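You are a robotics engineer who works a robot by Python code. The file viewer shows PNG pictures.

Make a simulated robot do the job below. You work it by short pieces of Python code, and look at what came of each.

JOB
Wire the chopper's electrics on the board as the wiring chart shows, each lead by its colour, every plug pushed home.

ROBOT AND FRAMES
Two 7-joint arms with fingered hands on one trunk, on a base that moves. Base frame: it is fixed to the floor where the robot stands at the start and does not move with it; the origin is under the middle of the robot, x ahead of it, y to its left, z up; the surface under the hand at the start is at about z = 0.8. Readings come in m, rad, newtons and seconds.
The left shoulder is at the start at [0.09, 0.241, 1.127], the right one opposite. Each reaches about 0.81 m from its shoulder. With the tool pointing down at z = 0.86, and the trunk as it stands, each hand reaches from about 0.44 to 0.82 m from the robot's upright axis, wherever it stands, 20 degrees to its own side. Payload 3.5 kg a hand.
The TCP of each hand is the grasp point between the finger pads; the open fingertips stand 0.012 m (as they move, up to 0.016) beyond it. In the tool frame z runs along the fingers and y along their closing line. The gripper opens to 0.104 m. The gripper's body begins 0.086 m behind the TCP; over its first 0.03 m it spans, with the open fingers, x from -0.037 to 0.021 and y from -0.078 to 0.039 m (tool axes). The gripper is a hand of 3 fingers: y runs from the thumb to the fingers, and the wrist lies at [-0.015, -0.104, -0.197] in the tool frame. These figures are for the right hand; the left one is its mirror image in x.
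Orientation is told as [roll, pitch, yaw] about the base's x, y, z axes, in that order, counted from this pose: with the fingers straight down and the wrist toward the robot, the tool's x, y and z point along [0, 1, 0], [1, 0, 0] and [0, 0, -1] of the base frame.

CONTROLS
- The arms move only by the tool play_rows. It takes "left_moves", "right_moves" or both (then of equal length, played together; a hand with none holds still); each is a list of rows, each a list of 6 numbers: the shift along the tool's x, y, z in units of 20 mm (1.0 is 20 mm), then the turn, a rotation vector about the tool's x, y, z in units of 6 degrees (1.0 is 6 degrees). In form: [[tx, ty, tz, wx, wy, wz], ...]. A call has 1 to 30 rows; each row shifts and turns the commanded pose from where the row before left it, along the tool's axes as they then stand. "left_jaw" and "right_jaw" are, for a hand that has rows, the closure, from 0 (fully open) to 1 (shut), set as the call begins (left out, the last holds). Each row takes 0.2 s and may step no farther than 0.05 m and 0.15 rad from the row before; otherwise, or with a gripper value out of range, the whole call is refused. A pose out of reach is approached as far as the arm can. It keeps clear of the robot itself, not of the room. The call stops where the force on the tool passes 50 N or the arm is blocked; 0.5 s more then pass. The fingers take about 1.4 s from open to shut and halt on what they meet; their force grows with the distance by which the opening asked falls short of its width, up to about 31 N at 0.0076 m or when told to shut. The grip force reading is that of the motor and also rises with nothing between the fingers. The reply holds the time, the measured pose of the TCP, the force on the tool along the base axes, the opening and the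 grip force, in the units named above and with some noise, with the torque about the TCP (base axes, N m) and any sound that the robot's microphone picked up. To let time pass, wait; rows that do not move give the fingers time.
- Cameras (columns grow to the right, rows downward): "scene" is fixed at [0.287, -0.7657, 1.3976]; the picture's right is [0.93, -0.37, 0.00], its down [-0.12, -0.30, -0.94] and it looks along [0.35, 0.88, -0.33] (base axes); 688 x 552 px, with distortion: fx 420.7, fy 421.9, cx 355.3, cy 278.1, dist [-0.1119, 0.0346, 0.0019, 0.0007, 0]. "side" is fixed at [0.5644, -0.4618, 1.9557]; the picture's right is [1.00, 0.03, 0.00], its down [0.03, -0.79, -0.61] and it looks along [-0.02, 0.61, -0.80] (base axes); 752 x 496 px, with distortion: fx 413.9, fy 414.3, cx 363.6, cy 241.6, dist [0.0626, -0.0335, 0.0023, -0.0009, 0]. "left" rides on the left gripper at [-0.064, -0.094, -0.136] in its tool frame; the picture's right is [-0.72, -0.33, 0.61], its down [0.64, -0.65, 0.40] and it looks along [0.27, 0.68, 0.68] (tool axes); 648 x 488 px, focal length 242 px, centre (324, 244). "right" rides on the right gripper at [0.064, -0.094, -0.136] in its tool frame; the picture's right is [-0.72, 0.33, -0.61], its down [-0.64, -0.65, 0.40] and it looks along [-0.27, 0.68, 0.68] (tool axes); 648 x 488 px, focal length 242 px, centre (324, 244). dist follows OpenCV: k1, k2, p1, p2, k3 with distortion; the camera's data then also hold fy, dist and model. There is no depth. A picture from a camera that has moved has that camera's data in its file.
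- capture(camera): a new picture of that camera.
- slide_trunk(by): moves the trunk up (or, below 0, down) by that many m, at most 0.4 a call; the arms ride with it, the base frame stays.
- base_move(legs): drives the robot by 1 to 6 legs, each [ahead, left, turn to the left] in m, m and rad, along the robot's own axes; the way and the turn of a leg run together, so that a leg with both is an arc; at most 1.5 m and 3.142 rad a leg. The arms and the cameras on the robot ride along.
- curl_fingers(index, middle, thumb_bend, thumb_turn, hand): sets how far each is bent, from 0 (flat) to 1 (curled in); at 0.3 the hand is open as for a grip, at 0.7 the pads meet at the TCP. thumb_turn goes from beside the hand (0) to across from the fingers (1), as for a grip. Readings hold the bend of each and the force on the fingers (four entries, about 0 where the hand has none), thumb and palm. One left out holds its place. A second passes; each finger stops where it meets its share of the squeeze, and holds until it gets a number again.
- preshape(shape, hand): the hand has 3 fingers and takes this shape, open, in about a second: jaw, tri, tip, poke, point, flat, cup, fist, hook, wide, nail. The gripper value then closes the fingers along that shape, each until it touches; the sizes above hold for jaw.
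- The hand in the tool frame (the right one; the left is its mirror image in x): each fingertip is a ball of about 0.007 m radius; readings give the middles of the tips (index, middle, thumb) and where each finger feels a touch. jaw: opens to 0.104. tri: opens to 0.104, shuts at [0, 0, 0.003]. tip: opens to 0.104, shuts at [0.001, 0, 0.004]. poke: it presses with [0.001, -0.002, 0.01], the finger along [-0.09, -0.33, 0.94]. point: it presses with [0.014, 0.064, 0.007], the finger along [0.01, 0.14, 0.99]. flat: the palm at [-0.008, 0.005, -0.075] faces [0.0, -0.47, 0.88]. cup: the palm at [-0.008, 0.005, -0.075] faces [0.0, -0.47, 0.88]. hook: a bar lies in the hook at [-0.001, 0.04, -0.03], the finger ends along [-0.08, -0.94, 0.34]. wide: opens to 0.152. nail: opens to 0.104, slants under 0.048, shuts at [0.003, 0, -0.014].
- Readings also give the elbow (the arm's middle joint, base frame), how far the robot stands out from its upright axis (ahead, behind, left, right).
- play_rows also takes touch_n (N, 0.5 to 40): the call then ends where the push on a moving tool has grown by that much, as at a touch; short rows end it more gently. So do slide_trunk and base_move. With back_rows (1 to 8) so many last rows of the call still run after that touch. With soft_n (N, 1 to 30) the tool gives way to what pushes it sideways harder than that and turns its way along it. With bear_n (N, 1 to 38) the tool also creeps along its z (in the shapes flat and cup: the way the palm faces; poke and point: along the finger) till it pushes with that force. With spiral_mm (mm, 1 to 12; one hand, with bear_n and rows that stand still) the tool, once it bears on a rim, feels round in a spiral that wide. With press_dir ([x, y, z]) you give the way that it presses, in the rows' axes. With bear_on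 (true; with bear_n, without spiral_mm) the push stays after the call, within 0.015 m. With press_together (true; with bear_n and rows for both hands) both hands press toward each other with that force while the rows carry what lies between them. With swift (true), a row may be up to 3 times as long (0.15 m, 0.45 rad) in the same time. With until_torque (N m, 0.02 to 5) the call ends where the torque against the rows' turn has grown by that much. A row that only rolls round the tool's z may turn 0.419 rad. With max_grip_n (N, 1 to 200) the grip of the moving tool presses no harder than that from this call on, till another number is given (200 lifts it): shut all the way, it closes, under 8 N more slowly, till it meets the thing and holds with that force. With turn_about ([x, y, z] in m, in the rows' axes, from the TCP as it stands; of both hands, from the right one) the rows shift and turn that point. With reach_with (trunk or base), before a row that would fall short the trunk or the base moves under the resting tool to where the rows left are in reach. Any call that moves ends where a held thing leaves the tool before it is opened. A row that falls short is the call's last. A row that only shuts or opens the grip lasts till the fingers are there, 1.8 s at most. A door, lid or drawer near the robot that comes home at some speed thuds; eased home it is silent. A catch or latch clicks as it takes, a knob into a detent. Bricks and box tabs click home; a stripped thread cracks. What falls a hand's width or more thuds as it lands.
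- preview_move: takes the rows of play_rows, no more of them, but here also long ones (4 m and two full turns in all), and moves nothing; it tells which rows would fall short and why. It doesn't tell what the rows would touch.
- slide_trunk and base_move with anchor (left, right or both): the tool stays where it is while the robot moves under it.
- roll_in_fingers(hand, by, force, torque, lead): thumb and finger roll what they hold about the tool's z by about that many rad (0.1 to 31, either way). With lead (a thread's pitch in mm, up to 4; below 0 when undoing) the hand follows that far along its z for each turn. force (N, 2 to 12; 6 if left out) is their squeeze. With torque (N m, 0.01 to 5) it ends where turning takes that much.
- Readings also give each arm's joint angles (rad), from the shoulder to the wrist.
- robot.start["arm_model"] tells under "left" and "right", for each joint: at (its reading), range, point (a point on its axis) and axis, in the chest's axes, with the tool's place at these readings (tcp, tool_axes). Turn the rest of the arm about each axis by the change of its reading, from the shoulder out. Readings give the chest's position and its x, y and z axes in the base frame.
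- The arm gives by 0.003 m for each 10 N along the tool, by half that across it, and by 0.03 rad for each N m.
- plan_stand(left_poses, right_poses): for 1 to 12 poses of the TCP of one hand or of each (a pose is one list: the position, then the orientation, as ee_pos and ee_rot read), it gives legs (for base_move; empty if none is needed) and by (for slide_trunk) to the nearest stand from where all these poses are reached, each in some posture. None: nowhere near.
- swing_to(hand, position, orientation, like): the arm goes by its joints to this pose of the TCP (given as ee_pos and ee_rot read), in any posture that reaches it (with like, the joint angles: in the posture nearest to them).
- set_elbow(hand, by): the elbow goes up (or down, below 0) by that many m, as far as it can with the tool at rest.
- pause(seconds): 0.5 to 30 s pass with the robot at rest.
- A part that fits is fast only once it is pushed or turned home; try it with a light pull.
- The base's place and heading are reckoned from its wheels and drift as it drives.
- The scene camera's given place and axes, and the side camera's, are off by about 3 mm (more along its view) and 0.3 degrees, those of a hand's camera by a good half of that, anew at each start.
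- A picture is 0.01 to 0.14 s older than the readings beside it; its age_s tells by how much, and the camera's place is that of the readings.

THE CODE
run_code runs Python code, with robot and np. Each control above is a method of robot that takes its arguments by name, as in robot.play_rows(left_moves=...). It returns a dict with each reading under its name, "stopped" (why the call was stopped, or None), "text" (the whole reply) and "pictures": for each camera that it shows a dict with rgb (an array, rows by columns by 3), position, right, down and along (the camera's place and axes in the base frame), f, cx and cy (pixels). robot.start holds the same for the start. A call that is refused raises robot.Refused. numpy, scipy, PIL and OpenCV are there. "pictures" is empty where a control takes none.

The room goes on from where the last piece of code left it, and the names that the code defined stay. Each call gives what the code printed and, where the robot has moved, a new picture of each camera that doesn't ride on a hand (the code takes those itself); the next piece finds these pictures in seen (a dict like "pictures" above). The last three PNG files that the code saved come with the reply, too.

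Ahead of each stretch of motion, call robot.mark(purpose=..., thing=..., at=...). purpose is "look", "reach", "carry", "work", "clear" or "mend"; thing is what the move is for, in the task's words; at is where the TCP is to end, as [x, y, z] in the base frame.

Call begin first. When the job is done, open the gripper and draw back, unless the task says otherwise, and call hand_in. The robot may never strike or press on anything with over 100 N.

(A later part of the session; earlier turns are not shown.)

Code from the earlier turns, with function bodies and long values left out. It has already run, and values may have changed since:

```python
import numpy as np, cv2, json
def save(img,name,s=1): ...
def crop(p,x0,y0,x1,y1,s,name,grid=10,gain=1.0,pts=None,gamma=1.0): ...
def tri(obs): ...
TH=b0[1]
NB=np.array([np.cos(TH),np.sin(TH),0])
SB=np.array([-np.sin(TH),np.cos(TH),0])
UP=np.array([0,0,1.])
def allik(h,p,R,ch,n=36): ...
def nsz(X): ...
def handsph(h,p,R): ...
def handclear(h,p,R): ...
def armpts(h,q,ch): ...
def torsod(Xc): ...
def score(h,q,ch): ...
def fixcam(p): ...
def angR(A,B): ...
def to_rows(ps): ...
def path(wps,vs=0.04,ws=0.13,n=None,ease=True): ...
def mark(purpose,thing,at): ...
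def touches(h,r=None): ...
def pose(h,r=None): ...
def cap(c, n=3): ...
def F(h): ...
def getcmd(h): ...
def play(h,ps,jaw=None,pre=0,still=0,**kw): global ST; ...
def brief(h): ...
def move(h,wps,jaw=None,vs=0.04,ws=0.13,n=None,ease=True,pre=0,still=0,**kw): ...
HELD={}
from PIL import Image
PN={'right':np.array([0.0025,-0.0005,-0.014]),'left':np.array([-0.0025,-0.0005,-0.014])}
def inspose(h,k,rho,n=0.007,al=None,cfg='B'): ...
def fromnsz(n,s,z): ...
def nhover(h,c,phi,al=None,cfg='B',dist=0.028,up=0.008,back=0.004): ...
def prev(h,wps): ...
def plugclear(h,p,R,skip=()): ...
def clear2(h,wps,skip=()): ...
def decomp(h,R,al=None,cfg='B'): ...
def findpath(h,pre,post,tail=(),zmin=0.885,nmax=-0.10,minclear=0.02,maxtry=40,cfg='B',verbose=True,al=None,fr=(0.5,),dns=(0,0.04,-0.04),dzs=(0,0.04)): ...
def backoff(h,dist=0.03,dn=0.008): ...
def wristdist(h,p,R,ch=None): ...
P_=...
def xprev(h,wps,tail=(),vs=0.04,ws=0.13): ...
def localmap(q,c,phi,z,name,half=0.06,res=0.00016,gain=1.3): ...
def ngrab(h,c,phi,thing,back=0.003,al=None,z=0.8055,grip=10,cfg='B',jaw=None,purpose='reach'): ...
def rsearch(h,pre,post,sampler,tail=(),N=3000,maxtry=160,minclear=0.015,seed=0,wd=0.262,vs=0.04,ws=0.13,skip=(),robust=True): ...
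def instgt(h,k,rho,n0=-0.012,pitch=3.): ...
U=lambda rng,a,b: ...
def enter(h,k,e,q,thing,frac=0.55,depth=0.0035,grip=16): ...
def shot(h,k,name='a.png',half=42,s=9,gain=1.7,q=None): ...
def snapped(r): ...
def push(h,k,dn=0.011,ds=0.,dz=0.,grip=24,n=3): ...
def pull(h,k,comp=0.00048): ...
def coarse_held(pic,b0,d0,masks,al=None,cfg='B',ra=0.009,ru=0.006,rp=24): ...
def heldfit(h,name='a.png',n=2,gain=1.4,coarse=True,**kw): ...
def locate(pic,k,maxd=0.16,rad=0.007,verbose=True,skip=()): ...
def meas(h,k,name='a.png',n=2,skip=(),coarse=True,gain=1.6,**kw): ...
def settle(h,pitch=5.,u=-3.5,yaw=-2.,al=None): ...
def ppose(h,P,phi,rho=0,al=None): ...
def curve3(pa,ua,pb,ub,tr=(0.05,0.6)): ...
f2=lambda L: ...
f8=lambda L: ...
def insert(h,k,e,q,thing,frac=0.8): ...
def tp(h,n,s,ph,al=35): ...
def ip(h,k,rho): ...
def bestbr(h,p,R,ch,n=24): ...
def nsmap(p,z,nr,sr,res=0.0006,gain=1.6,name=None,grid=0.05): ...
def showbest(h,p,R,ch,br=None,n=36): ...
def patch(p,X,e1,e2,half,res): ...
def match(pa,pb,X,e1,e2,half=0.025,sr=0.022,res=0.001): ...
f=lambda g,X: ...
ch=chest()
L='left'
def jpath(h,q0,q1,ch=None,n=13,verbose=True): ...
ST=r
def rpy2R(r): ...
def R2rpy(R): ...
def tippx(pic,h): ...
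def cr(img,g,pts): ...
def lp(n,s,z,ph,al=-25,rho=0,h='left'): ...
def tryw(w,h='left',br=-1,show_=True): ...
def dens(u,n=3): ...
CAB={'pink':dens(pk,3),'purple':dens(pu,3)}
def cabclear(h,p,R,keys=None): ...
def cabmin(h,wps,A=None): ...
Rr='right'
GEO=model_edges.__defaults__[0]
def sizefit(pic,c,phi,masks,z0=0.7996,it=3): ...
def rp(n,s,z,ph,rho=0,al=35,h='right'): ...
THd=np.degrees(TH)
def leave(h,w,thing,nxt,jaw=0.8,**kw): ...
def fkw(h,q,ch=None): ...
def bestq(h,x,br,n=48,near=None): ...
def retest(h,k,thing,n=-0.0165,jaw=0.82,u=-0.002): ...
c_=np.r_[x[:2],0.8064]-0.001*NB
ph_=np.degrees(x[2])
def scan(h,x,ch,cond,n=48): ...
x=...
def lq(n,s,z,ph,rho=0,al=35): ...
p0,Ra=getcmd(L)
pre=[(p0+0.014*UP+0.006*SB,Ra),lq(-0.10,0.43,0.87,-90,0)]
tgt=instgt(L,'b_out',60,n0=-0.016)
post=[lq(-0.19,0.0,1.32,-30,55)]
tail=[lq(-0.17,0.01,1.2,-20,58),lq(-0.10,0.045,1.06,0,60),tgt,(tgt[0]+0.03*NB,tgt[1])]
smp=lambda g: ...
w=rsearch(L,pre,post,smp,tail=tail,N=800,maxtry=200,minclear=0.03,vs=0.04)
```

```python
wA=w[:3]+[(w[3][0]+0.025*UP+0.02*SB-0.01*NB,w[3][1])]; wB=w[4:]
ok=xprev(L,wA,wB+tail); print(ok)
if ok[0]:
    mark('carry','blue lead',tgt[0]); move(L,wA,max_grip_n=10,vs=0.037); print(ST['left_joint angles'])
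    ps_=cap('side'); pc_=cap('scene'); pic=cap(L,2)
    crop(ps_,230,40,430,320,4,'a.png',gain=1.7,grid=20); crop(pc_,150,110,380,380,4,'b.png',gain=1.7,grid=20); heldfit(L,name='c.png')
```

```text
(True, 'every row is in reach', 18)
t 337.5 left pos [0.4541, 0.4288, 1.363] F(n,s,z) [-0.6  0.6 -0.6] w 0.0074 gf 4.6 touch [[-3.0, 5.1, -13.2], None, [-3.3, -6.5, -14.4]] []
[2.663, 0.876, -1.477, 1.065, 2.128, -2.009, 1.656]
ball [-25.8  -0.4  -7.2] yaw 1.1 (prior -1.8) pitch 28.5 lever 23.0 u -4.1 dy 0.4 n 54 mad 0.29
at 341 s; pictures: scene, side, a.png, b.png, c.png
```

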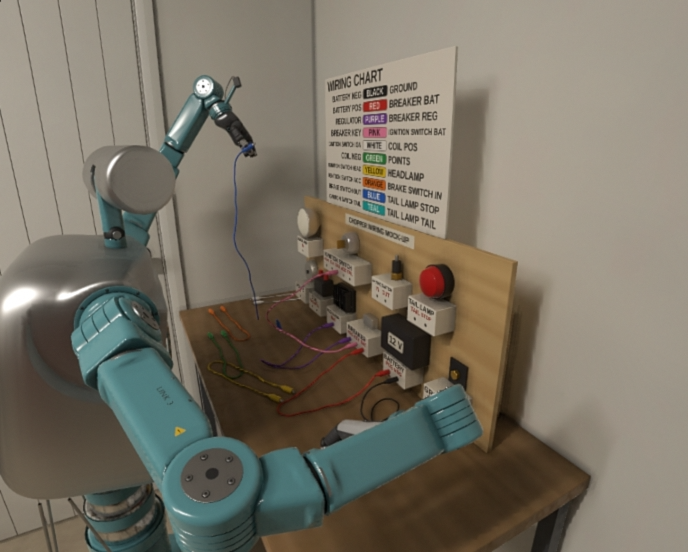

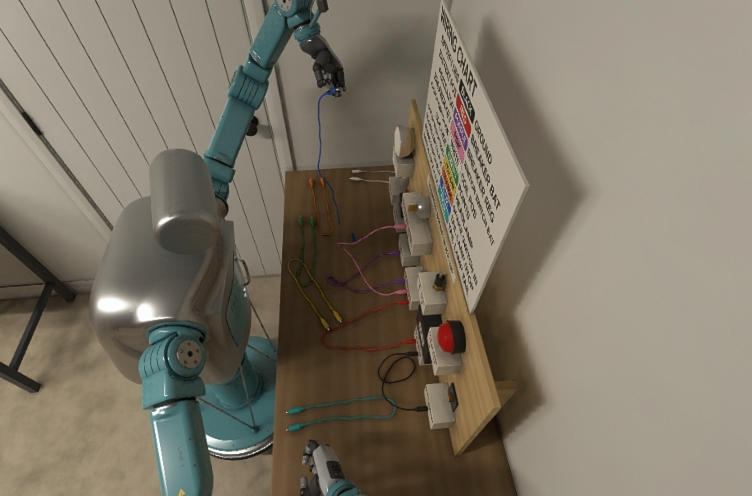

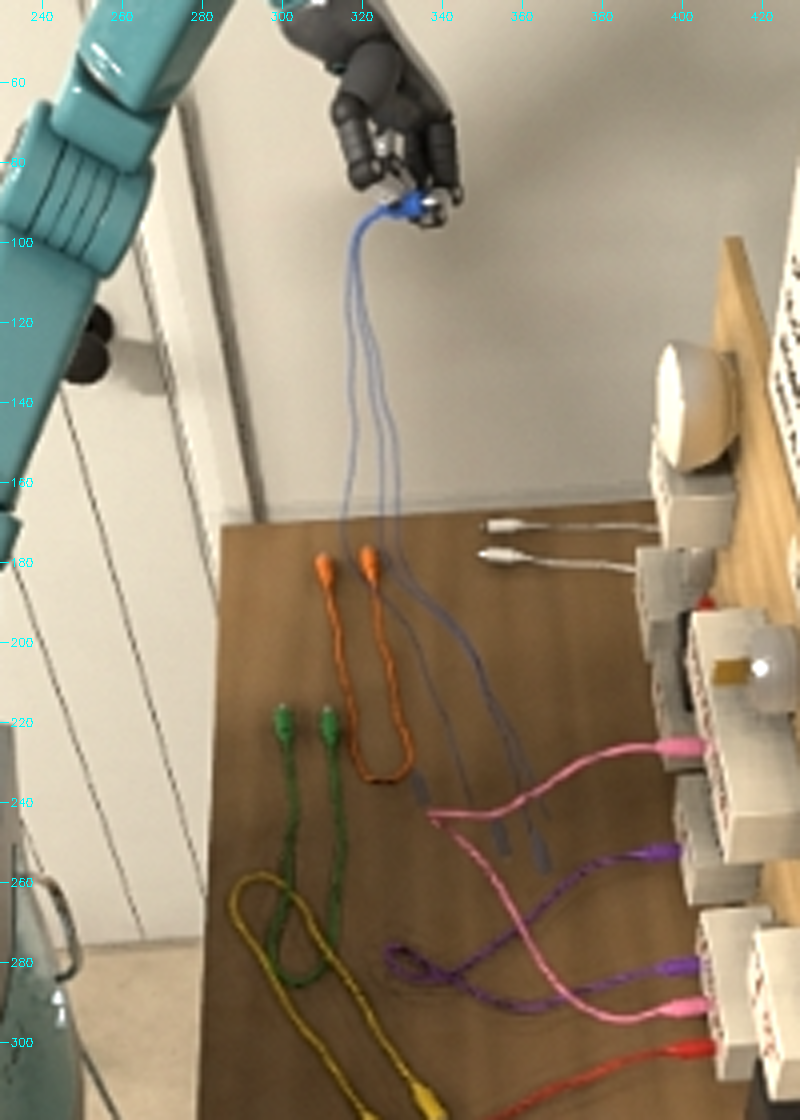

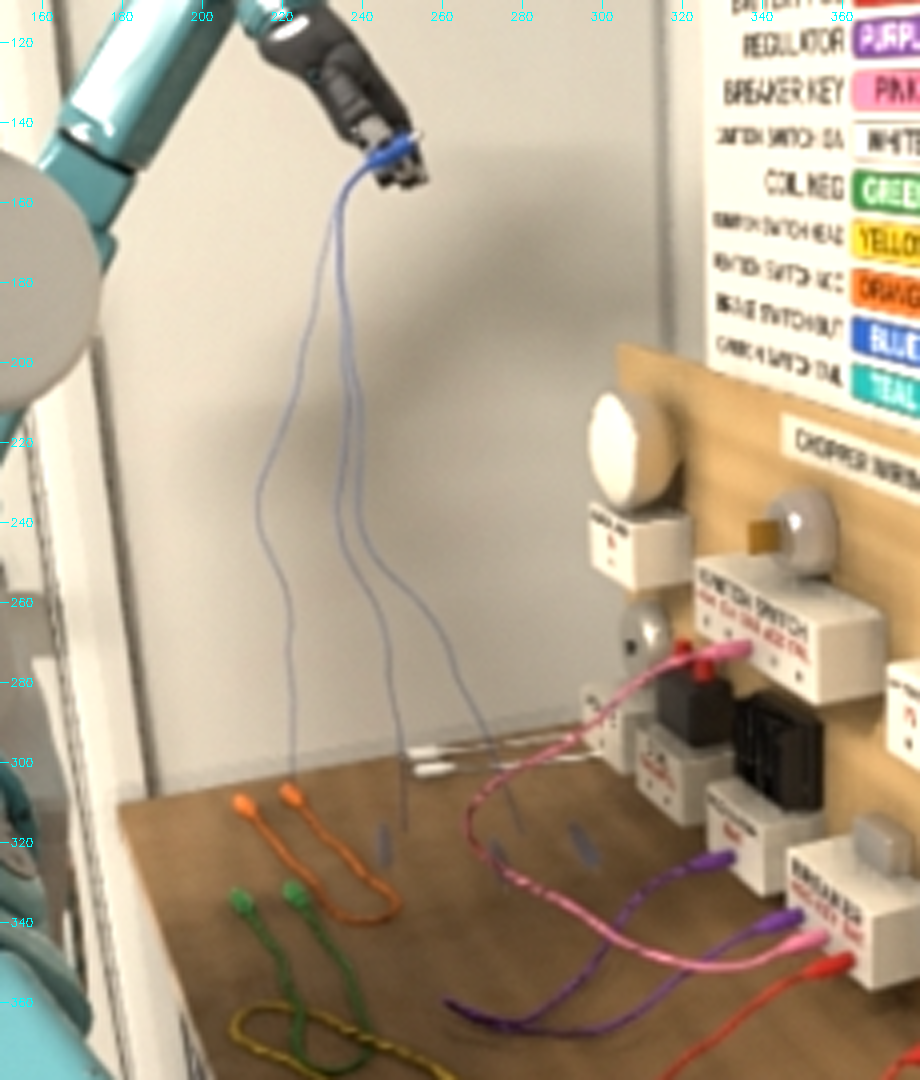

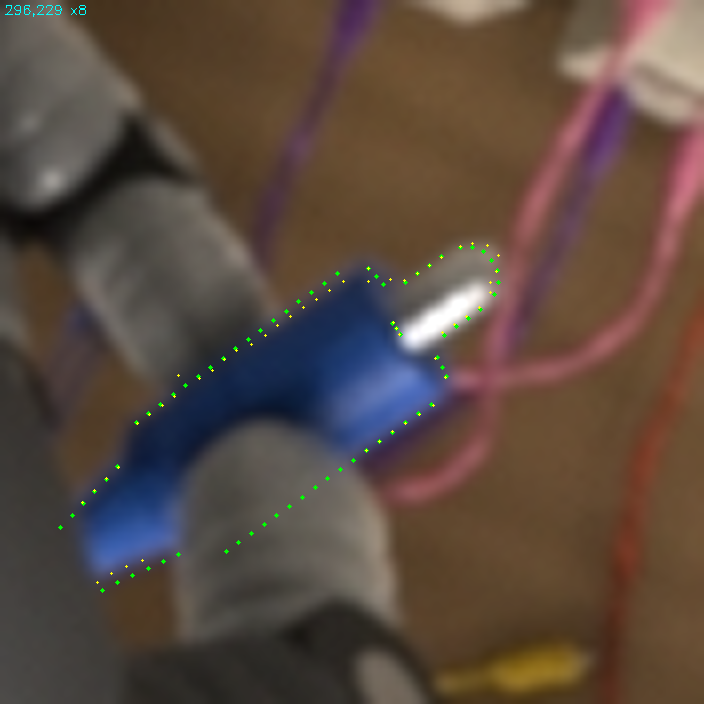

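```python
def one(c):
    r=robot.capture(camera=c); p=dict(r['pictures'][c]); p['cam']=c; p['t']=r['time']-p.get('age_s',0); return fixcam(p)
P_=[one(c) for c in('side','scene','side','scene','side','scene')]
print([round(p['t'],2) for p in P_])
Image.fromarray(np.hstack([cv2.resize(np.clip(p['rgb'][170:290,290:400]*1.8,0,255).astype(np.uint8),None,fx=4,fy=4,interpolation=cv2.INTER_CUBIC) for p in P_[0::2]])).save('a.png')
Image.fromarray(np.hstack([cv2.resize(np.clip(p['rgb'][240:360,210:320]*1.8,0,255).astype(np.uint8),None,fx=4,fy=4,interpolation=cv2.INTER_CUBIC) for p in P_[1::2]])).save('b.png')
```

```text
Traceback (most recent call last):
  File "code198", line 3, in <module>
    P_=[one(c) for c in('side','scene','side','scene','side','scene')]
        ~~~^^^
  File "code198", line 2, in one
    r=robot.capture(camera=c); p=dict(r['pictures'][c]); p['cam']=c; p['t']=r['time']-p.get('age_s',0); return fixcam(p)
                                                                            ~^^^^^^^^
KeyError: 'time'
at 344 s; pictures: none, as the robot has not moved
```

```python
def one(c):
    r=robot.capture(camera=c); p=dict(r['pictures'][c]); p['cam']=c; return fixcam(p)
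P_=[one(c) for c in('side','scene','side','scene','side','scene')]
Image.fromarray(np.hstack([cv2.resize(np.clip(p['rgb'][170:290,290:400]*1.8,0,255).astype(np.uint8),None,fx=4,fy=4,interpolation=cv2.INTER_CUBIC) for p in P_[0::2]])).save('a.png')
Image.fromarray(np.hstack([cv2.resize(np.clip(p['rgb'][240:360,210:320]*1.8,0,255).astype(np.uint8),None,fx=4,fy=4,interpolation=cv2.INTER_CUBIC) for p in P_[1::2]])).save('b.png')
```

```text
at 348 s; pictures: a.png, b.png
```

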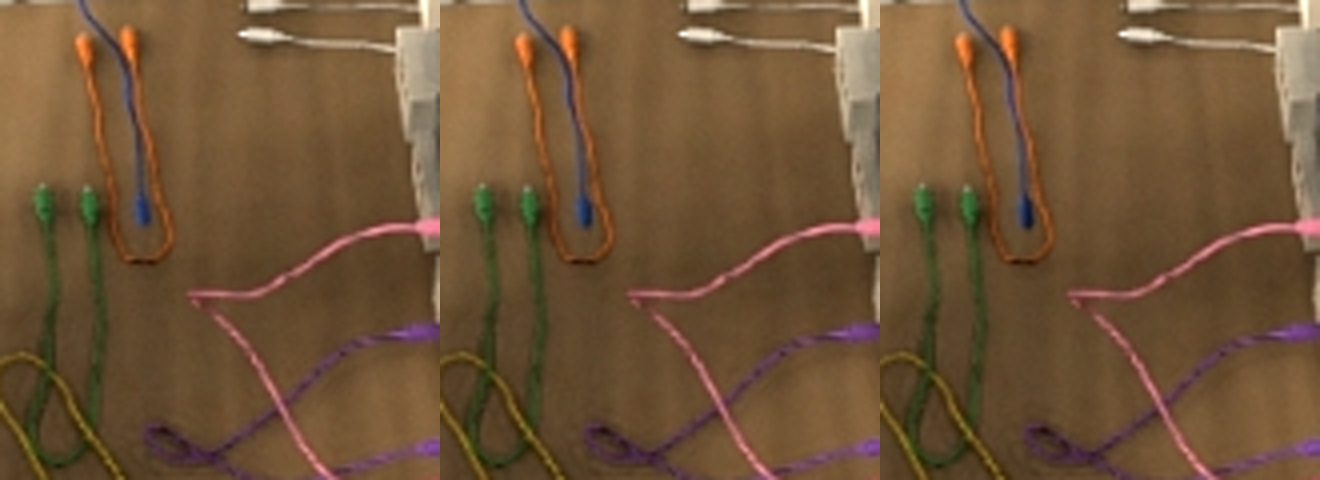

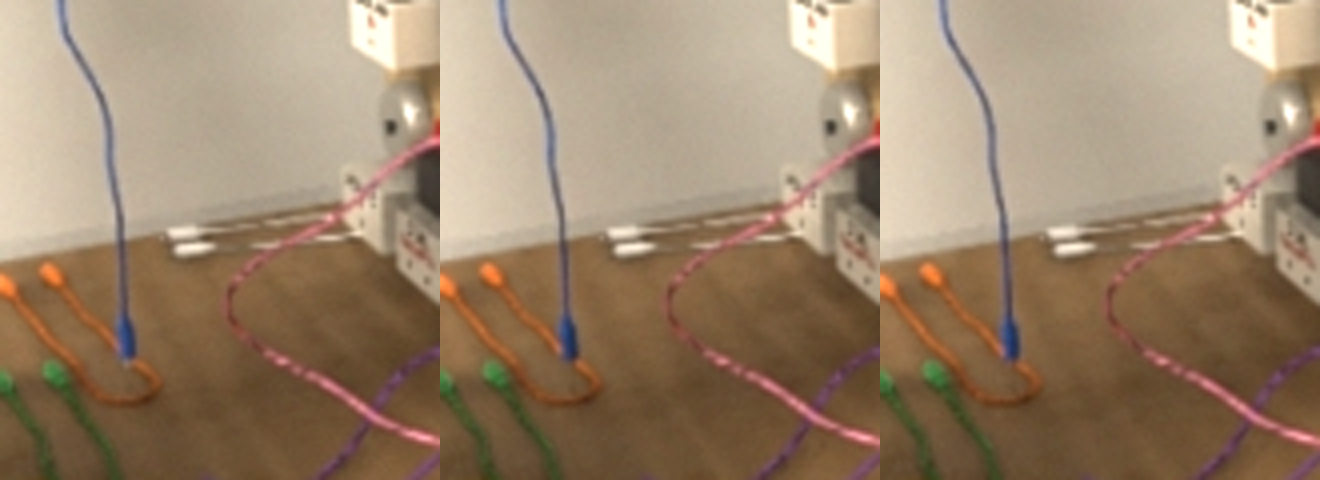

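```python
t=tri([(P_[4],(326.0,222.6)),(P_[5],(242.0,324.5))]); pp=pose(L); pin=pp[0]+pp[1]@PN[L]; print(nsz(t),nsz(pin),nsz(t)-nsz(pin))
heldfit(L,name='c.png',al=np.radians(6),s_pitch=25); b,d=HELD[L]; print('lean',np.degrees(np.arctan2(d[2],-d[0])),'world dir',np.array([NB,SB,UP])@pp[1]@d)
```

```text
[[-0.23637064  0.49593671  0.84300047]] [[-0.18633435  0.46701744  1.37080449]] [[-0.05003629  0.02891927 -0.52780402]]
ball [-26.3  -0.6  -8.4] yaw 0.7 (prior -1.2) pitch 3.7 lever 23.0 u -5.1 dy 0.4 n 54 mad 0.25 
lean 2.2998580038111283 world dir [ 0.80716105 -0.3665188   0.46276886]
at 349 s; pictures: c.png
```

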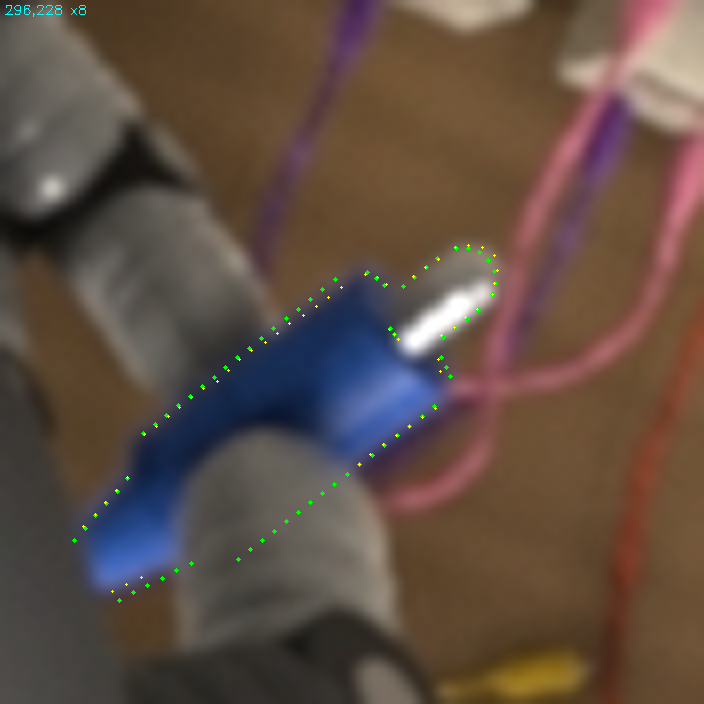

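```python
def smooth(h,wps,vs=0.042,ws=0.13,box=7):
    """poses along the path, with ramps one swing long"""
    base=path([getcmd(h)]+wps,vs,ws,ease=False); n=len(base)-1; fine=path([getcmd(h)]+wps,vs,ws,n=n*box,ease=False)
    idx=np.r_[0,np.cumsum(np.convolve(np.ones(n,int),np.ones(box,int)))]; return [fine[i] for i in idx]
def prevps(h,ps):
    if len(ps)>31: ps=[ps[int(round(i))] for i in np.linspace(0,len(ps)-1,31)]
    t=robot.preview_move(**{h+'_moves':to_rows(ps)})['text'].split('\n')[0]; return ('every row' in t),t[:160]
rng=np.random.default_rng(1); found=None; fails={}
for it in range(150):
    g=rng
    w1=[lq(U(g,-0.25,-0.22),U(g,0.36,0.40),U(g,1.41,1.43),U(g,-60,-35),U(g,55,85),U(g,15,35)),lq(U(g,-0.24,-0.21),U(g,0.15,0.2),U(g,1.41,1.43),U(g,-70,-40),U(g,50,85),U(g,10,35)),lq(-0.16,U(g,-0.07,-0.05),1.365,U(g,-85,-50),U(g,40,80),U(g,5,35))]
    w2=[lq(-0.19,0.02,1.23,U(g,-100,-75),U(g,30,60),U(g,5,25)),lq(-0.245,0.11,1.08,U(g,-115,-95),U(g,20,45),U(g,5,20)),lq(-0.285,0.05,0.92,U(g,-130,-115),U(g,10,30),10),lq(-0.29,-0.03,0.8125,-132,0,10)]
    ok,t=prevps(L,smooth(L,w1))
    if ok: ok,t,_=prev(L,w1+w2)
    if ok: found=(w1,w2); break
    key=t.split('(row')[1][:40] if '(row' in t else t[:40]; fails[key]=fails.get(key,0)+1
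print(it,fails)
if found:
    for x_ in w1+w2: print(nsz(x_[0])[0].round(3),np.round(decomp(L,x_[1],al=np.radians(5))),showbest(L,*x_,ch,-1))
    print(len(smooth(L,w1)))
```

```text
149 {' 5: joint 1, 6 at its end (1 is at the s': 92, ' 6: joint 1, 6 at its end (1 is at the s': 19, ' 4: joint 1, 6 at its end (1 is at the s': 17, ' 10: joint 5, 6 at its end (1 is at the ': 1, ' 9: joint 5, 6 at its end (1 is at the s': 5, ' 7: joint 1, 6 at its end (1 is at the s': 3, ' 13: joint 5, 6 at its end (1 is at the ': 3, ' 8: joint 5, 6 at its end (1 is at the s': 1, ' 11: joint 5, 6 at its end (1 is at the ': 3, ' 18: the arm is stretched; short by 0.02': 1, ' 12: joint 5, 6 at its end (1 is at the ': 3, ' 9: joint 1, 5, 6 at its end (1 is at th': 1, ' 16: joint 5, 6 at its end (1 is at the ': 1}
at 349 s; pictures: scene, side
```

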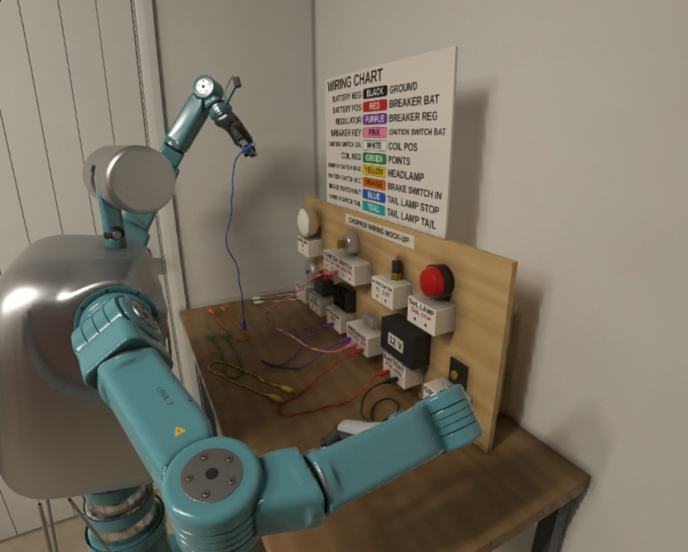

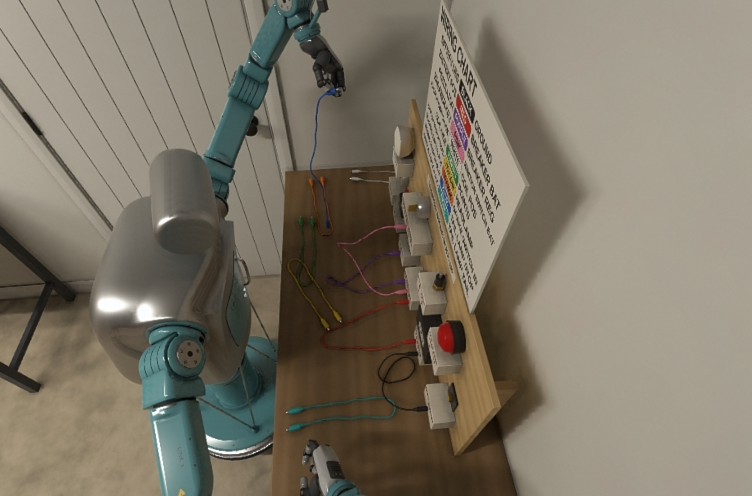

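```python
def qsc(h,x,br,near=None,n=16):
    s=[(score(h,q_,ch),q_) for q_,e_,_ in allik(h,*x,ch,n) if np.sign(q_[5])==br and (near is None or (abs(q_[6]-near[6])<2.0 and abs(q_[4]-near[4])<1.6 and abs(q_[2]-near[2])<1.5))]
    return max(s,key=lambda t:t[0]) if s else (-1,None)
qn=np.array(ST['left_joint angles']); rng=np.random.default_rng(2); g=rng
def pool(f,N=150,thr=0.25,near=qn):
    out=[]
    for i in range(N):
        x_=f(); 
        if qsc(L,x_,-1,near)[0]>thr: out.append(x_)
    return out
qm=np.array([2.3,0.2,-1.2,1.3,1.8,-1.2,0.8])
PA=pool(lambda:lq(U(g,-0.27,-0.24),U(g,0.37,0.41),U(g,1.43,1.45),U(g,-130,-30),U(g,0,80),U(g,35,80)),near=qm)
PB=pool(lambda:lq(U(g,-0.26,-0.23),U(g,0.15,0.2),U(g,1.43,1.45),U(g,-140,-30),U(g,-10,80),U(g,30,80)),near=qm)
PC=pool(lambda:lq(-0.17,U(g,-0.06,-0.04),1.385,U(g,-140,-50),U(g,-10,70),U(g,25,75)),near=qm,thr=0.2)
print(len(PA),len(PB),len(PC))
w2s=lambda:[lq(-0.195,0.03,1.24,U(g,-125,-85),U(g,0,40),U(g,20,50)),lq(-0.245,0.11,1.08,U(g,-130,-100),U(g,5,35),U(g,15,35)),lq(-0.285,0.05,0.92,U(g,-135,-120),U(g,0,25),U(g,10,20)),lq(-0.29,-0.03,0.8125,-132,0,10)]
A0=getcmd(L); cands=[]
for i in range(4000):
    w=[PA[g.integers(len(PA))],PB[g.integers(len(PB))],PC[g.integers(len(PC))]]+w2s(); cands.append((sum(angR(a[1],b[1]) for a,b in zip([A0]+w[:-1],w)),w))
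cands.sort(key=lambda t:t[0]); found=None; fails={}
for it,(c_,w) in enumerate(cands[:120]):
    w1,w2=w[:3],w[3:]; ok,t=prevps(L,smooth(L,w1))
    if ok: ok,t,_=prev(L,w1+w2)
    if ok: found=(w1,w2); break
    key=t.split('(row')[1][:30] if '(row' in t else t[:40]; fails[key]=fails.get(key,0)+1
print(it,fails)
if found:
    for x_ in w1+w2: print(nsz(x_[0])[0].round(3),(np.array([NB,SB,UP])@x_[1]@HELD[L][1]).round(2),showbest(L,*x_,ch,-1))
    print(len(smooth(L,w1)))
```

```text
23 52 31
0 {}
[-0.248  0.372  1.429] [ 0.77 -0.18  0.61] 0.33 q[-0.4, 2.2, 1.7, 1.4, 2.4, -1.7, 2.0] elb[-0.44, 0.63, 1.29] hc219
[-0.24   0.153  1.438] [ 0.56 -0.47  0.68] 0.42 q[2.5, 0.4, -1.1, 1.2, 2.1, -1.6, 2.0] elb[-0.35, 0.49, 1.34] hc245
[-0.175 -0.07   1.379] [ 0.45 -0.4   0.8 ] 0.34 q[2.6, -0.1, -1.6, 0.9, 2.4, -0.9, 1.8] elb[-0.34, 0.35, 1.35] hc175
[-0.199  0.026  1.227] [-0.35 -0.77  0.54] 0.58 q[2.4, 0.2, -1.5, 1.4, 2.2, -1.1, 1.0] elb[-0.3, 0.42, 1.31] hc182
[-0.249  0.106  1.067] [-0.46 -0.74  0.5 ] 0.54 q[1.6, 0.4, -1.0, 2.1, 1.4, -1.4, 1.2] elb[-0.26, 0.49, 1.09] hc185
[-0.287  0.049  0.906] [-0.47 -0.85  0.26] 0.43 q[1.4, 0.2, -1.4, 2.1, 0.8, -1.5, 1.4] elb[-0.26, 0.42, 1.03] hc113
[-0.29  -0.03   0.798] [-0.65 -0.74  0.13] 0.35 q[1.2, -0.1, -1.6, 1.8, 0.5, -1.3, 1.2] elb[-0.29, 0.35, 0.97] hc8
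22
at 349 s; pictures: scene, side
```

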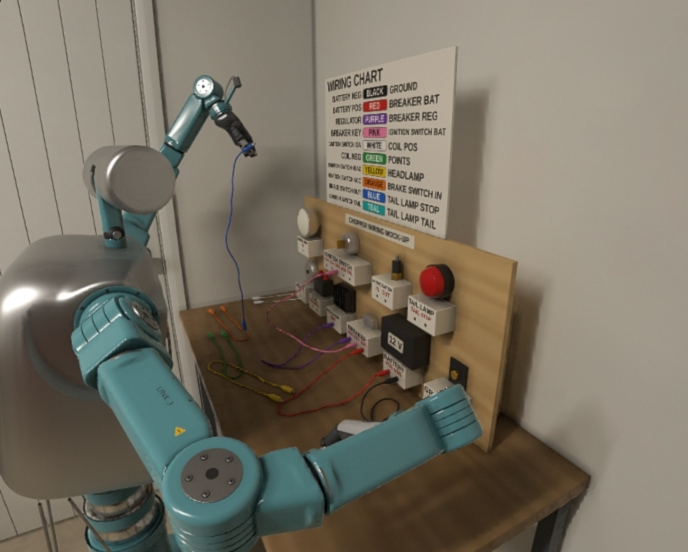

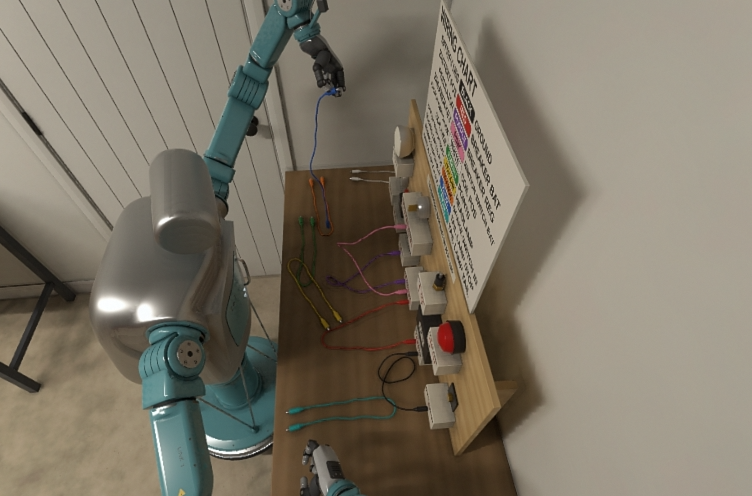

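```python
mark('carry','blue lead',w2[-1][0]); r=play(L,smooth(L,w1),max_grip_n=12); brief(L)
pm=one('side'); pm2=one('scene')
ok=xprev(L,w2,vs=0.033); print(ok)
if ok[0] and not r['stopped'] and touches(L) is not None:
    move(L,w2,vs=0.033,max_grip_n=12); print(ST['left_joint angles'])
ps_=cap('side'); pic=cap(L,2)
crop(pm,230,200,470,470,3,'c.png',gain=1.7,grid=20)
nsmap(ps_,0.805,(-0.42,0.08),(-0.25,0.35),res=0.0006,gain=1.7,name='a.png'); save(np.clip(pic['rgb']*1.4,0,255).astype(np.uint8),'b.png',2)
```

```text
t 354.0 left pos [0.5314, -0.0918, 1.3814] F(n,s,z) [ 0.6  0.2 -1. ] w 0.0061 gf 5.2 touch [[-3.8, 4.0, -11.9], None, [-4.3, -7.2, -12.6]] []
(True, 'every row is in reach', 25)
t 359.9 left pos [0.4113, -0.0669, 0.7986] F(n,s,z) [ 0.9 -0.  -0.2] w 0.0062 gf 5.4 touch [[-2.5, 4.5, -12.2], None, [-2.6, -7.1, -13.3]] []
[1.571, -0.12, -1.895, 1.784, 0.665, -1.03, 1.548]
at 360 s; pictures: scene, side, c.png, a.png, b.png
```

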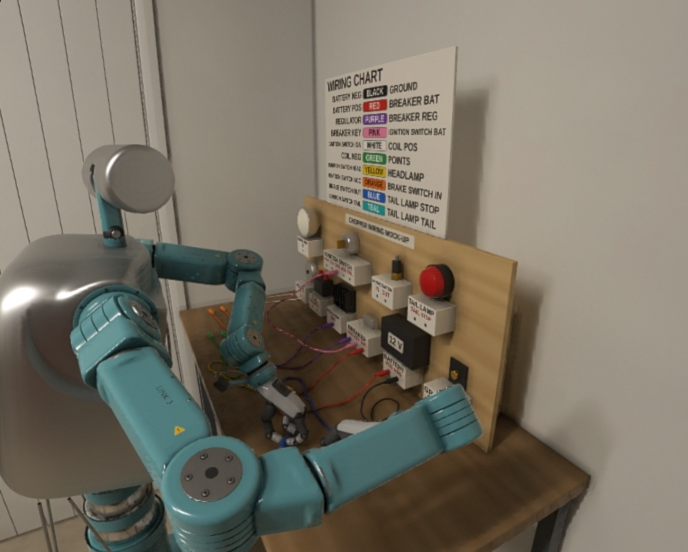

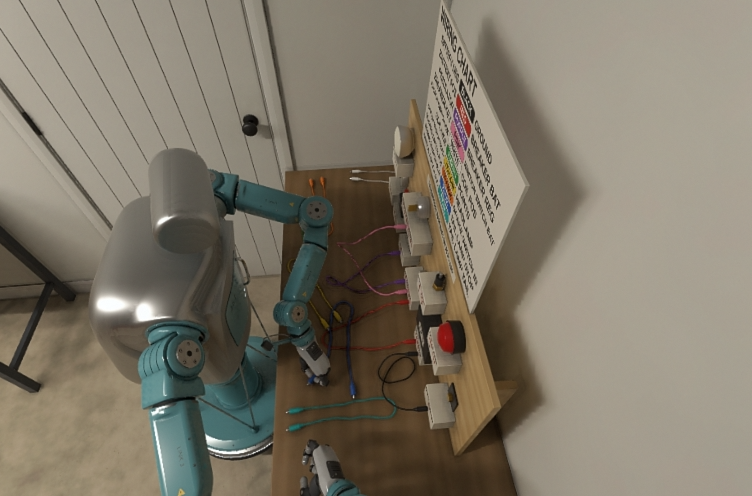

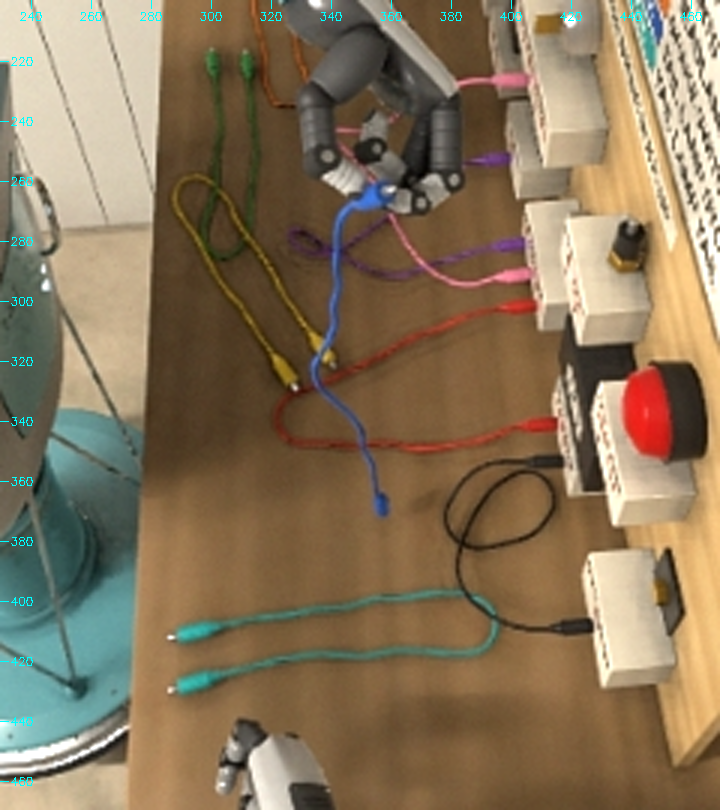

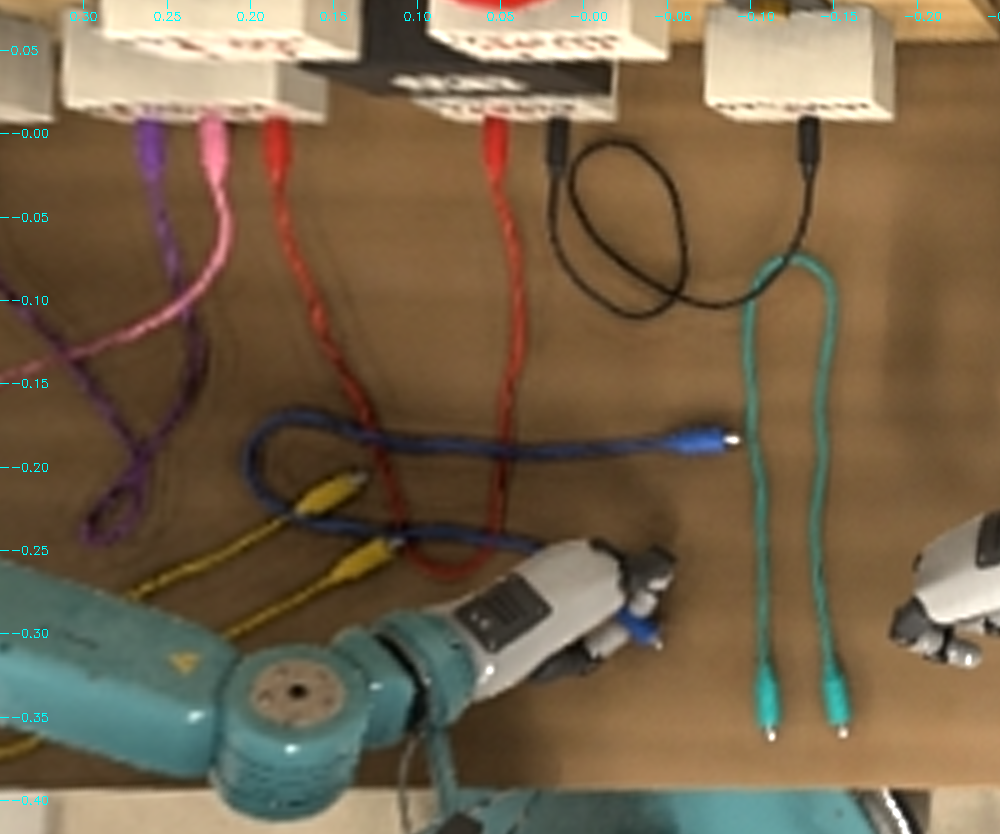

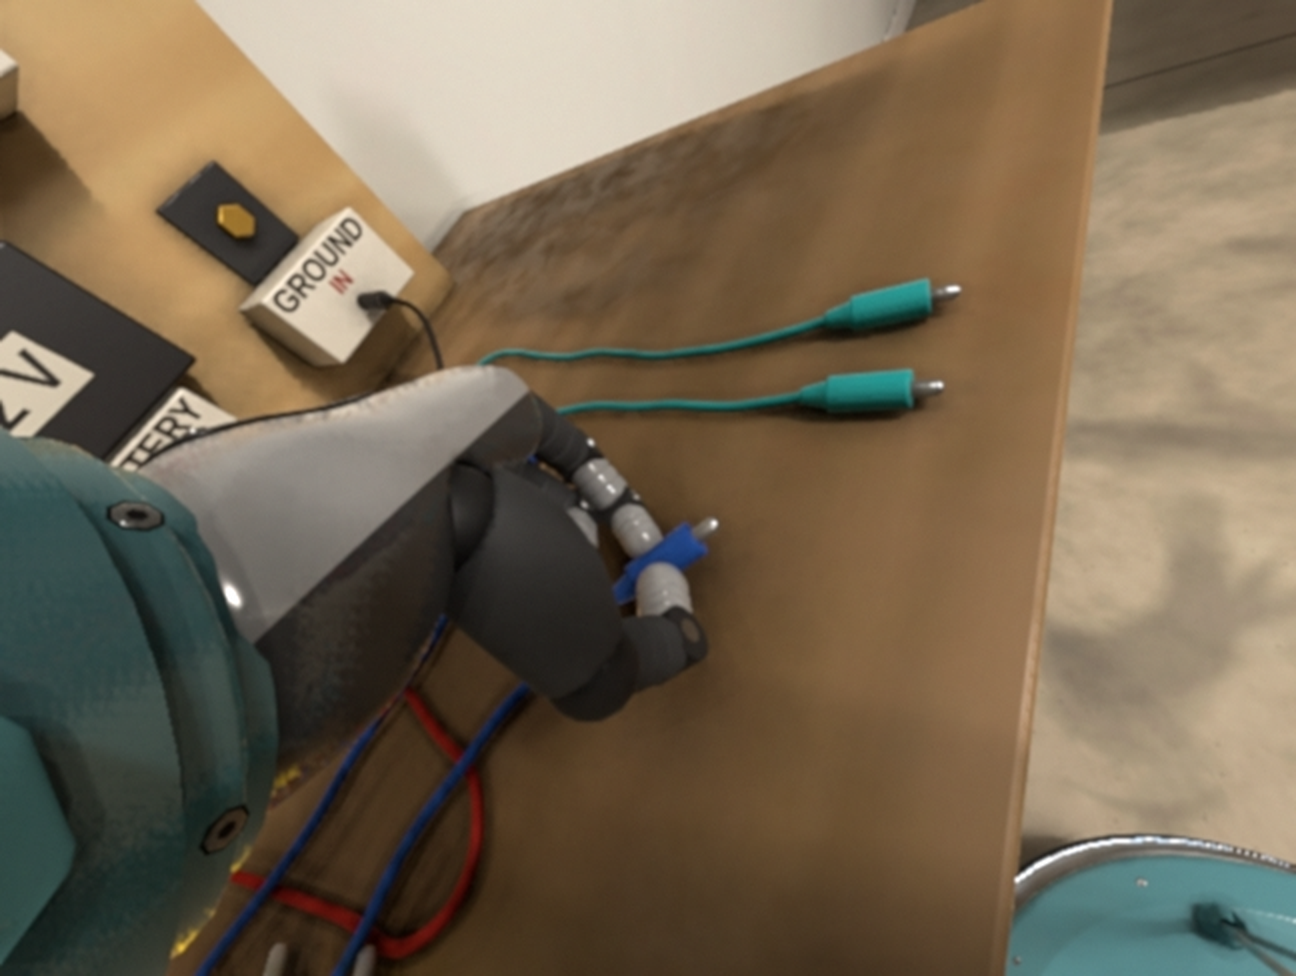

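```python
for nm,x_ in(('twin',tp(Rr,-0.184,-0.07,-90)[1]),('twin28',tp(Rr,-0.184,-0.07,-90,28)[1]),('twin45',tp(Rr,-0.184,-0.07,-90,42)[1]),('held',tp(Rr,-0.29,-0.03,-130)[1]),('held',tp(Rr,-0.29,-0.03,-110)[1])): print(nm,showbest(Rr,*x_,ch,1))
for h_,k,rho in((Rr,'b_in',-24),(Rr,'b_in',40),(Rr,'b_out',40),(Rr,'t_tail',-24),(L,'i_acc',-24),(L,'i_acc',-15),(L,'b_in',55),(L,'i_tail',55),(L,'t_tail',70)):
    x_=inspose(h_,k,rho); print(h_,k,rho,'+',showbest(h_,*x_,ch,1),'| -',showbest(h_,*x_,ch,-1)[:48],'pc %.0f'%(plugclear(h_,*x_)*1e3))
for al_ in(35,15,0,-15,-35):
    x_=tp(L,-0.24,0.745,94,al_)[1]; print('orange B',al_,'+',showbest(L,*x_,ch,1),'| -',showbest(L,*x_,ch,-1)[:70])
for al_ in(35,15,0):
    x_=tp(L,-0.24,0.745,-86,al_)[1]; print('orange rev',al_,'+',showbest(L,*x_,ch,1),'| -',showbest(L,*x_,ch,-1)[:70])
for al_ in(35,15,0):
    x_=tp(L,-0.255,0.47,0,al_)[1]; print('orange U',al_,'+',showbest(L,*x_,ch,1),'| -',showbest(L,*x_,ch,-1)[:70])
```

```text
twin 0.20 q[1.8, 0.1, -2.3, 1.2, -1.0, 1.7, 1.1] elb[-0.24, -0.11, 1.11] hc1
twin28 0.20 q[1.7, 0.3, -2.2, 1.2, -1.1, 1.7, 1.0] elb[-0.25, -0.14, 1.11] hc1
twin45 0.16 q[1.7, 0.1, -2.3, 1.1, -1.1, 1.8, 1.1] elb[-0.24, -0.09, 1.09] hc0
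held 0.47 q[1.7, 0.5, -2.1, 1.5, -0.9, 1.5, 1.7] elb[-0.26, -0.2, 1.09] hc1
held 0.38 q[1.7, 0.3, -2.2, 1.6, -0.9, 1.5, 1.6] elb[-0.25, -0.16, 1.11] hc1
right b_in -24 + 0.07 q[2.1, -0.2, -2.2, 1.1, -1.9, 1.9, -0.3] elb[-0.27, 0.01, 1.21] hc8 | - 0.07 q[2.1, -0.2, -2.2, 1.1, 1.3, -1.9, 2.8] elb pc 80
right b_in 40 + 0.70 q[2.1, 0.4, -1.8, 1.6, -1.7, 1.3, 0.1] elb[-0.27, -0.17, 1.23] hc8 | - 0.04 q[1.5, 0.3, -1.0, 1.6, 0.8, -1.9, 3.0] elb[ pc 147
right b_out 40 + 0.64 q[2.2, 0.5, -1.9, 1.7, -1.7, 1.2, 0.0] elb[-0.28, -0.19, 1.24] hc8 | - 0.06 q[1.5, 0.4, -1.0, 1.7, 0.9, -1.9, 2.9] elb[ pc 145
right t_tail -24 + 0.23 q[2.3, 0.1, -2.3, 1.6, -1.9, 1.8, -0.2] elb[-0.27, -0.11, 1.26] hc8 | - 0.16 q[1.0, -0.2, -0.4, 1.6, -1.2, -1.8, 1.4] el pc 151
left i_acc -24 + 0.15 q[2.3, -0.2, -2.4, 1.3, -1.7, 1.8, -0.2] elb[-0.28, 0.31, 1.25] hc8 | - 0.13 q[2.2, -0.1, -2.2, 1.3, 1.3, -1.9, 2.9] elb pc 4
left i_acc -15 + 0.27 q[2.3, -0.1, -2.2, 1.4, -1.7, 1.7, -0.2] elb[-0.27, 0.34, 1.26] hc8 | - 0.08 q[2.2, -0.0, -2.1, 1.4, 1.3, -1.9, 2.9] elb pc -0
left b_in 55 + 0.51 q[1.9, 0.1, -1.5, 1.4, -1.9, 1.3, 0.2] elb[-0.24, 0.4, 1.17] hc9 | - 0.12 q[1.3, -0.3, -0.6, 1.4, 0.3, -1.9, 2.8] elb pc 130
left i_tail 55 + 0.69 q[2.1, 0.5, -1.8, 1.7, -1.7, 1.1, 0.1] elb[-0.28, 0.52, 1.21] hc9 | - 0.10 q[1.3, 0.3, -0.7, 1.7, 0.8, -1.8, 2.9] elb[ pc 1
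left t_tail 70 + 0.11 q[1.9, -0.3, -1.6, 0.9, -1.7, 1.0, 0.2] elb[-0.27, 0.28, 1.17] hc9 | - 0.09 q[2.0, -0.3, -1.7, 0.9, 1.5, -0.9, -2.9] el pc 128
orange B 35 + 0.40 q[1.7, 0.0, 2.2, 1.2, 0.4, 1.1, -0.4] elb[-0.24, 0.42, 1.09] hc1 | - 0.36 q[1.1, -0.0, 1.1, 1.2, -1.6, -1.6, 2.4] elb[-0.3, 0.41, 0.95] hc1
orange B 15 + 0.51 q[1.7, 0.1, 2.1, 1.1, 0.7, 1.3, -0.8] elb[-0.25, 0.46, 1.1] hc1 | - 0.50 q[1.6, 0.1, 1.9, 1.1, -2.3, -1.4, 2.3] elb[-0.25, 0.45, 1.08] hc1
orange B 0 + 0.42 q[1.6, 0.3, 2.0, 0.9, 0.9, 1.5, -1.0] elb[-0.26, 0.5, 1.08] hc2 | - 0.42 q[1.7, 0.3, 2.1, 0.9, -2.4, -1.5, 2.2] elb[-0.26, 0.51, 1.1] hc2
orange B -15 + 0.04 q[1.6, 0.5, 2.2, 0.5, 0.8, 1.8, -1.0] elb[-0.3, 0.57, 1.08] hc-26 | - 0.04 q[1.7, 0.6, 2.5, 0.5, -2.7, -1.7, 2.2] elb[-0.31, 0.58, 1.09] hc-
orange B -35 + none | - none
orange rev 35 + -0.60 q[1.6, 0.7, 2.2, 1.0, 2.0, 1.7, 1.6] elb[-0.34, 0.61, 1.08] hc-69 | - -0.60 q[-0.2, 1.2, 0.2, 1.0, 2.2, -1.1, -0.7] elb[-0.55, 0.68, 1.03] h
orange rev 15 + -0.31 q[2.0, 0.6, 2.2, 1.4, 1.8, 1.3, 1.1] elb[-0.31, 0.59, 1.16] hc-34 | - -0.31 q[-0.7, 1.3, 0.6, 1.4, 2.0, -0.7, -0.5] elb[-0.59, 0.69, 1.07] h
orange rev 0 + 0.06 q[2.2, 0.6, 2.3, 1.7, 1.9, 0.9, 0.8] elb[-0.32, 0.59, 1.21] hc2 | - 0.06 q[-0.0, 0.7, 0.7, 1.7, 1.0, -1.3, -0.4] elb[-0.57, 0.61, 0.92] hc
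orange U 35 + 0.16 q[-0.2, 0.1, -0.2, 2.5, 2.4, 1.6, -1.3] elb[-0.63, 0.43, 0.84] hc1 | - 0.16 q[-0.2, 0.1, -0.2, 2.5, -0.7, -1.6, 1.8] elb[-0.63, 0.43, 0.84] h
orange U 15 + 0.20 q[1.9, 0.8, -2.4, 2.4, -2.2, 1.7, 0.2] elb[-0.32, 0.6, 1.13] hc1 | - 0.10 q[0.0, -0.1, -0.1, 2.4, -0.8, -1.9, 1.3] elb[-0.56, 0.38, 0.83] h
orange U 0 + 0.24 q[1.9, 0.8, -2.3, 2.2, -1.9, 1.6, -0.0] elb[-0.31, 0.59, 1.15] hc2 | - 0.05 q[1.5, 0.9, -1.8, 2.2, 1.0, -1.9, 2.9] elb[-0.35, 0.62, 1.07] hc2
at 360 s; pictures: none, as the robot has not moved
```

```python
from scipy.interpolate import CubicSpline
def qguide(qs,n=17):
    qs=np.array(qs); t=np.r_[0,np.cumsum(np.linalg.norm(np.diff(qs,axis=0),axis=1))]; return CubicSpline(t/t[-1],qs,bc_type='natural')(np.linspace(0,1,n))
def gcost(h,qs,zmin=0.88,cl=0.05,extra=None,n=17):
    Q=qguide(qs,n); X=[fkw(h,q_) for q_ in Q]; c=0
    for a,b in zip(X[:-1],X[1:]): dp=np.linalg.norm(a[0]-b[0])/0.04; da=angR(a[1],b[1])/0.13; c+=np.hypot(dp,da)
    for i,(q_,x_) in enumerate(zip(Q,X)):
        if i in(0,n-1): continue
        k=min(1,3.5*min(i,n-1-i)/n)
        c+=60*max(0,0.25*k-score(h,q_,ch))+400*max(0,cl*k-handclear(h,*x_))+400*max(0,0.82+(zmin-0.82)*k-x_[0][2])+0.4*max(0,35*k-min(cabclear(h,*x_).values()))
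        c+=400*max(0,0.07*k-torsod((handsph(h,*x_)[0]-ch[0])@ch[1]).min())
        Xa=armpts(h,q_,ch)[1]; c+=300*max(0,0.075-min(np.linalg.norm(Xa[:,None]-C[None],axis=2).min() for C in CAB.values()))
        if extra: c+=extra(i/(n-1),q_,x_)
    return c
def gopt(h,qa,qb,mids,it=400,seed=0,**kw):
    g=np.random.default_rng(seed); m=np.array(mids,float); c=gcost(h,[qa,*m,qb],**kw); s=0.25
    for i in range(it):
        m2=m+s*g.normal(size=m.shape)*(g.random(m.shape)<0.35); c2=gcost(h,[qa,*m2,qb],**kw)
        if c2<c: m,c=m2,c2
        s=0.25*(1-0.8*i/it)
    return m,c
co=fromnsz(-0.243,0.748,0.806); pho=94+THd
nsmap(ps_,0.806,(-0.36,-0.05),(0.42,0.84),res=0.0005,gain=1.9,name='a.png',grid=0.02)
hvo=nhover(L,co,pho,up=0.012); up1=lq(-0.285,-0.015,0.88,-134,0,10)
qa=bestq(L,up1,-1,near=np.array(ST['left_joint angles'])); qb=bestq(L,hvo,1,near=np.array([1.7,0,2.2,1.2,0.4,1.1,-0.4])); print(qa.round(2),qb.round(2))
m,c=gopt(L,qa,qb,[[0.9,0.1,-0.6,2.0,0.6,-0.4,0.9],[0.9,0.1,0.9,1.8,0.5,0.4,0.2]],it=700); print(c,m.round(2))
for q_ in qguide([qa,*m,qb],13): x_=fkw(L,q_); print(nsz(x_[0])[0].round(2),nsz(armpts(L,q_,ch)[1][2])[0].round(2),'%.2f %.0f'%(score(L,q_,ch),handclear(L,*x_)*1e3),cabclear(L,*x_))
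```

```text
[ 1.64 -0.03 -1.72  1.92  0.8  -1.13  1.42] [ 1.82 -0.04  2.21  1.33  0.31  1.05 -0.34]
54.27065299972575 [[ 1.11  0.57 -0.84  2.27  0.41 -0.93  0.69]
 [ 0.8  -0.11  0.42  1.66  0.84  0.85 -0.54]]
[-0.29 -0.01  0.87] [-0.25  0.36  1.09] 0.37 76 {'pink': 184, 'purple': 264}
[-0.21  0.02  0.95] [-0.26  0.44  1.04] 0.53 153 {'pink': 131, 'purple': 251}
[-0.14  0.1   1.03] [-0.29  0.51  1.01] 0.39 120 {'pink': 98, 'purple': 243}
[-0.1   0.17  1.09] [-0.33  0.55  0.98] 0.34 112 {'pink': 97, 'purple': 255}
[-0.09  0.2   1.15] [-0.35  0.54  0.95] 0.37 105 {'pink': 111, 'purple': 270}
[-0.07  0.25  1.23] [-0.36  0.51  0.92] 0.48 86 {'pink': 103, 'purple': 253}
[-0.05  0.37  1.27] [-0.37  0.46  0.89] 0.30 101 {'pink': 105, 'purple': 223}
[-0.06  0.53  1.25] [-0.36  0.41  0.89] 0.25 53 {'pink': 109, 'purple': 198}
[-0.1   0.68  1.16] [-0.35  0.37  0.9 ] 0.29 61 {'pink': 143, 'purple': 196}
[-0.18  0.77  1.07] [-0.32  0.36  0.93] 0.23 75 {'pink': 190, 'purple': 232}
[-0.26  0.81  0.99] [-0.28  0.37  0.98] 0.23 33 {'pink': 237, 'purple': 280}
[-0.29  0.81  0.91] [-0.25  0.39  1.05] 0.29 37 {'pink': 257, 'purple': 298}
[-0.24  0.73  0.83] [-0.24  0.41  1.13] 0.36 37 {'pink': 234, 'purple': 265}
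at 360 s; pictures: a.png
```

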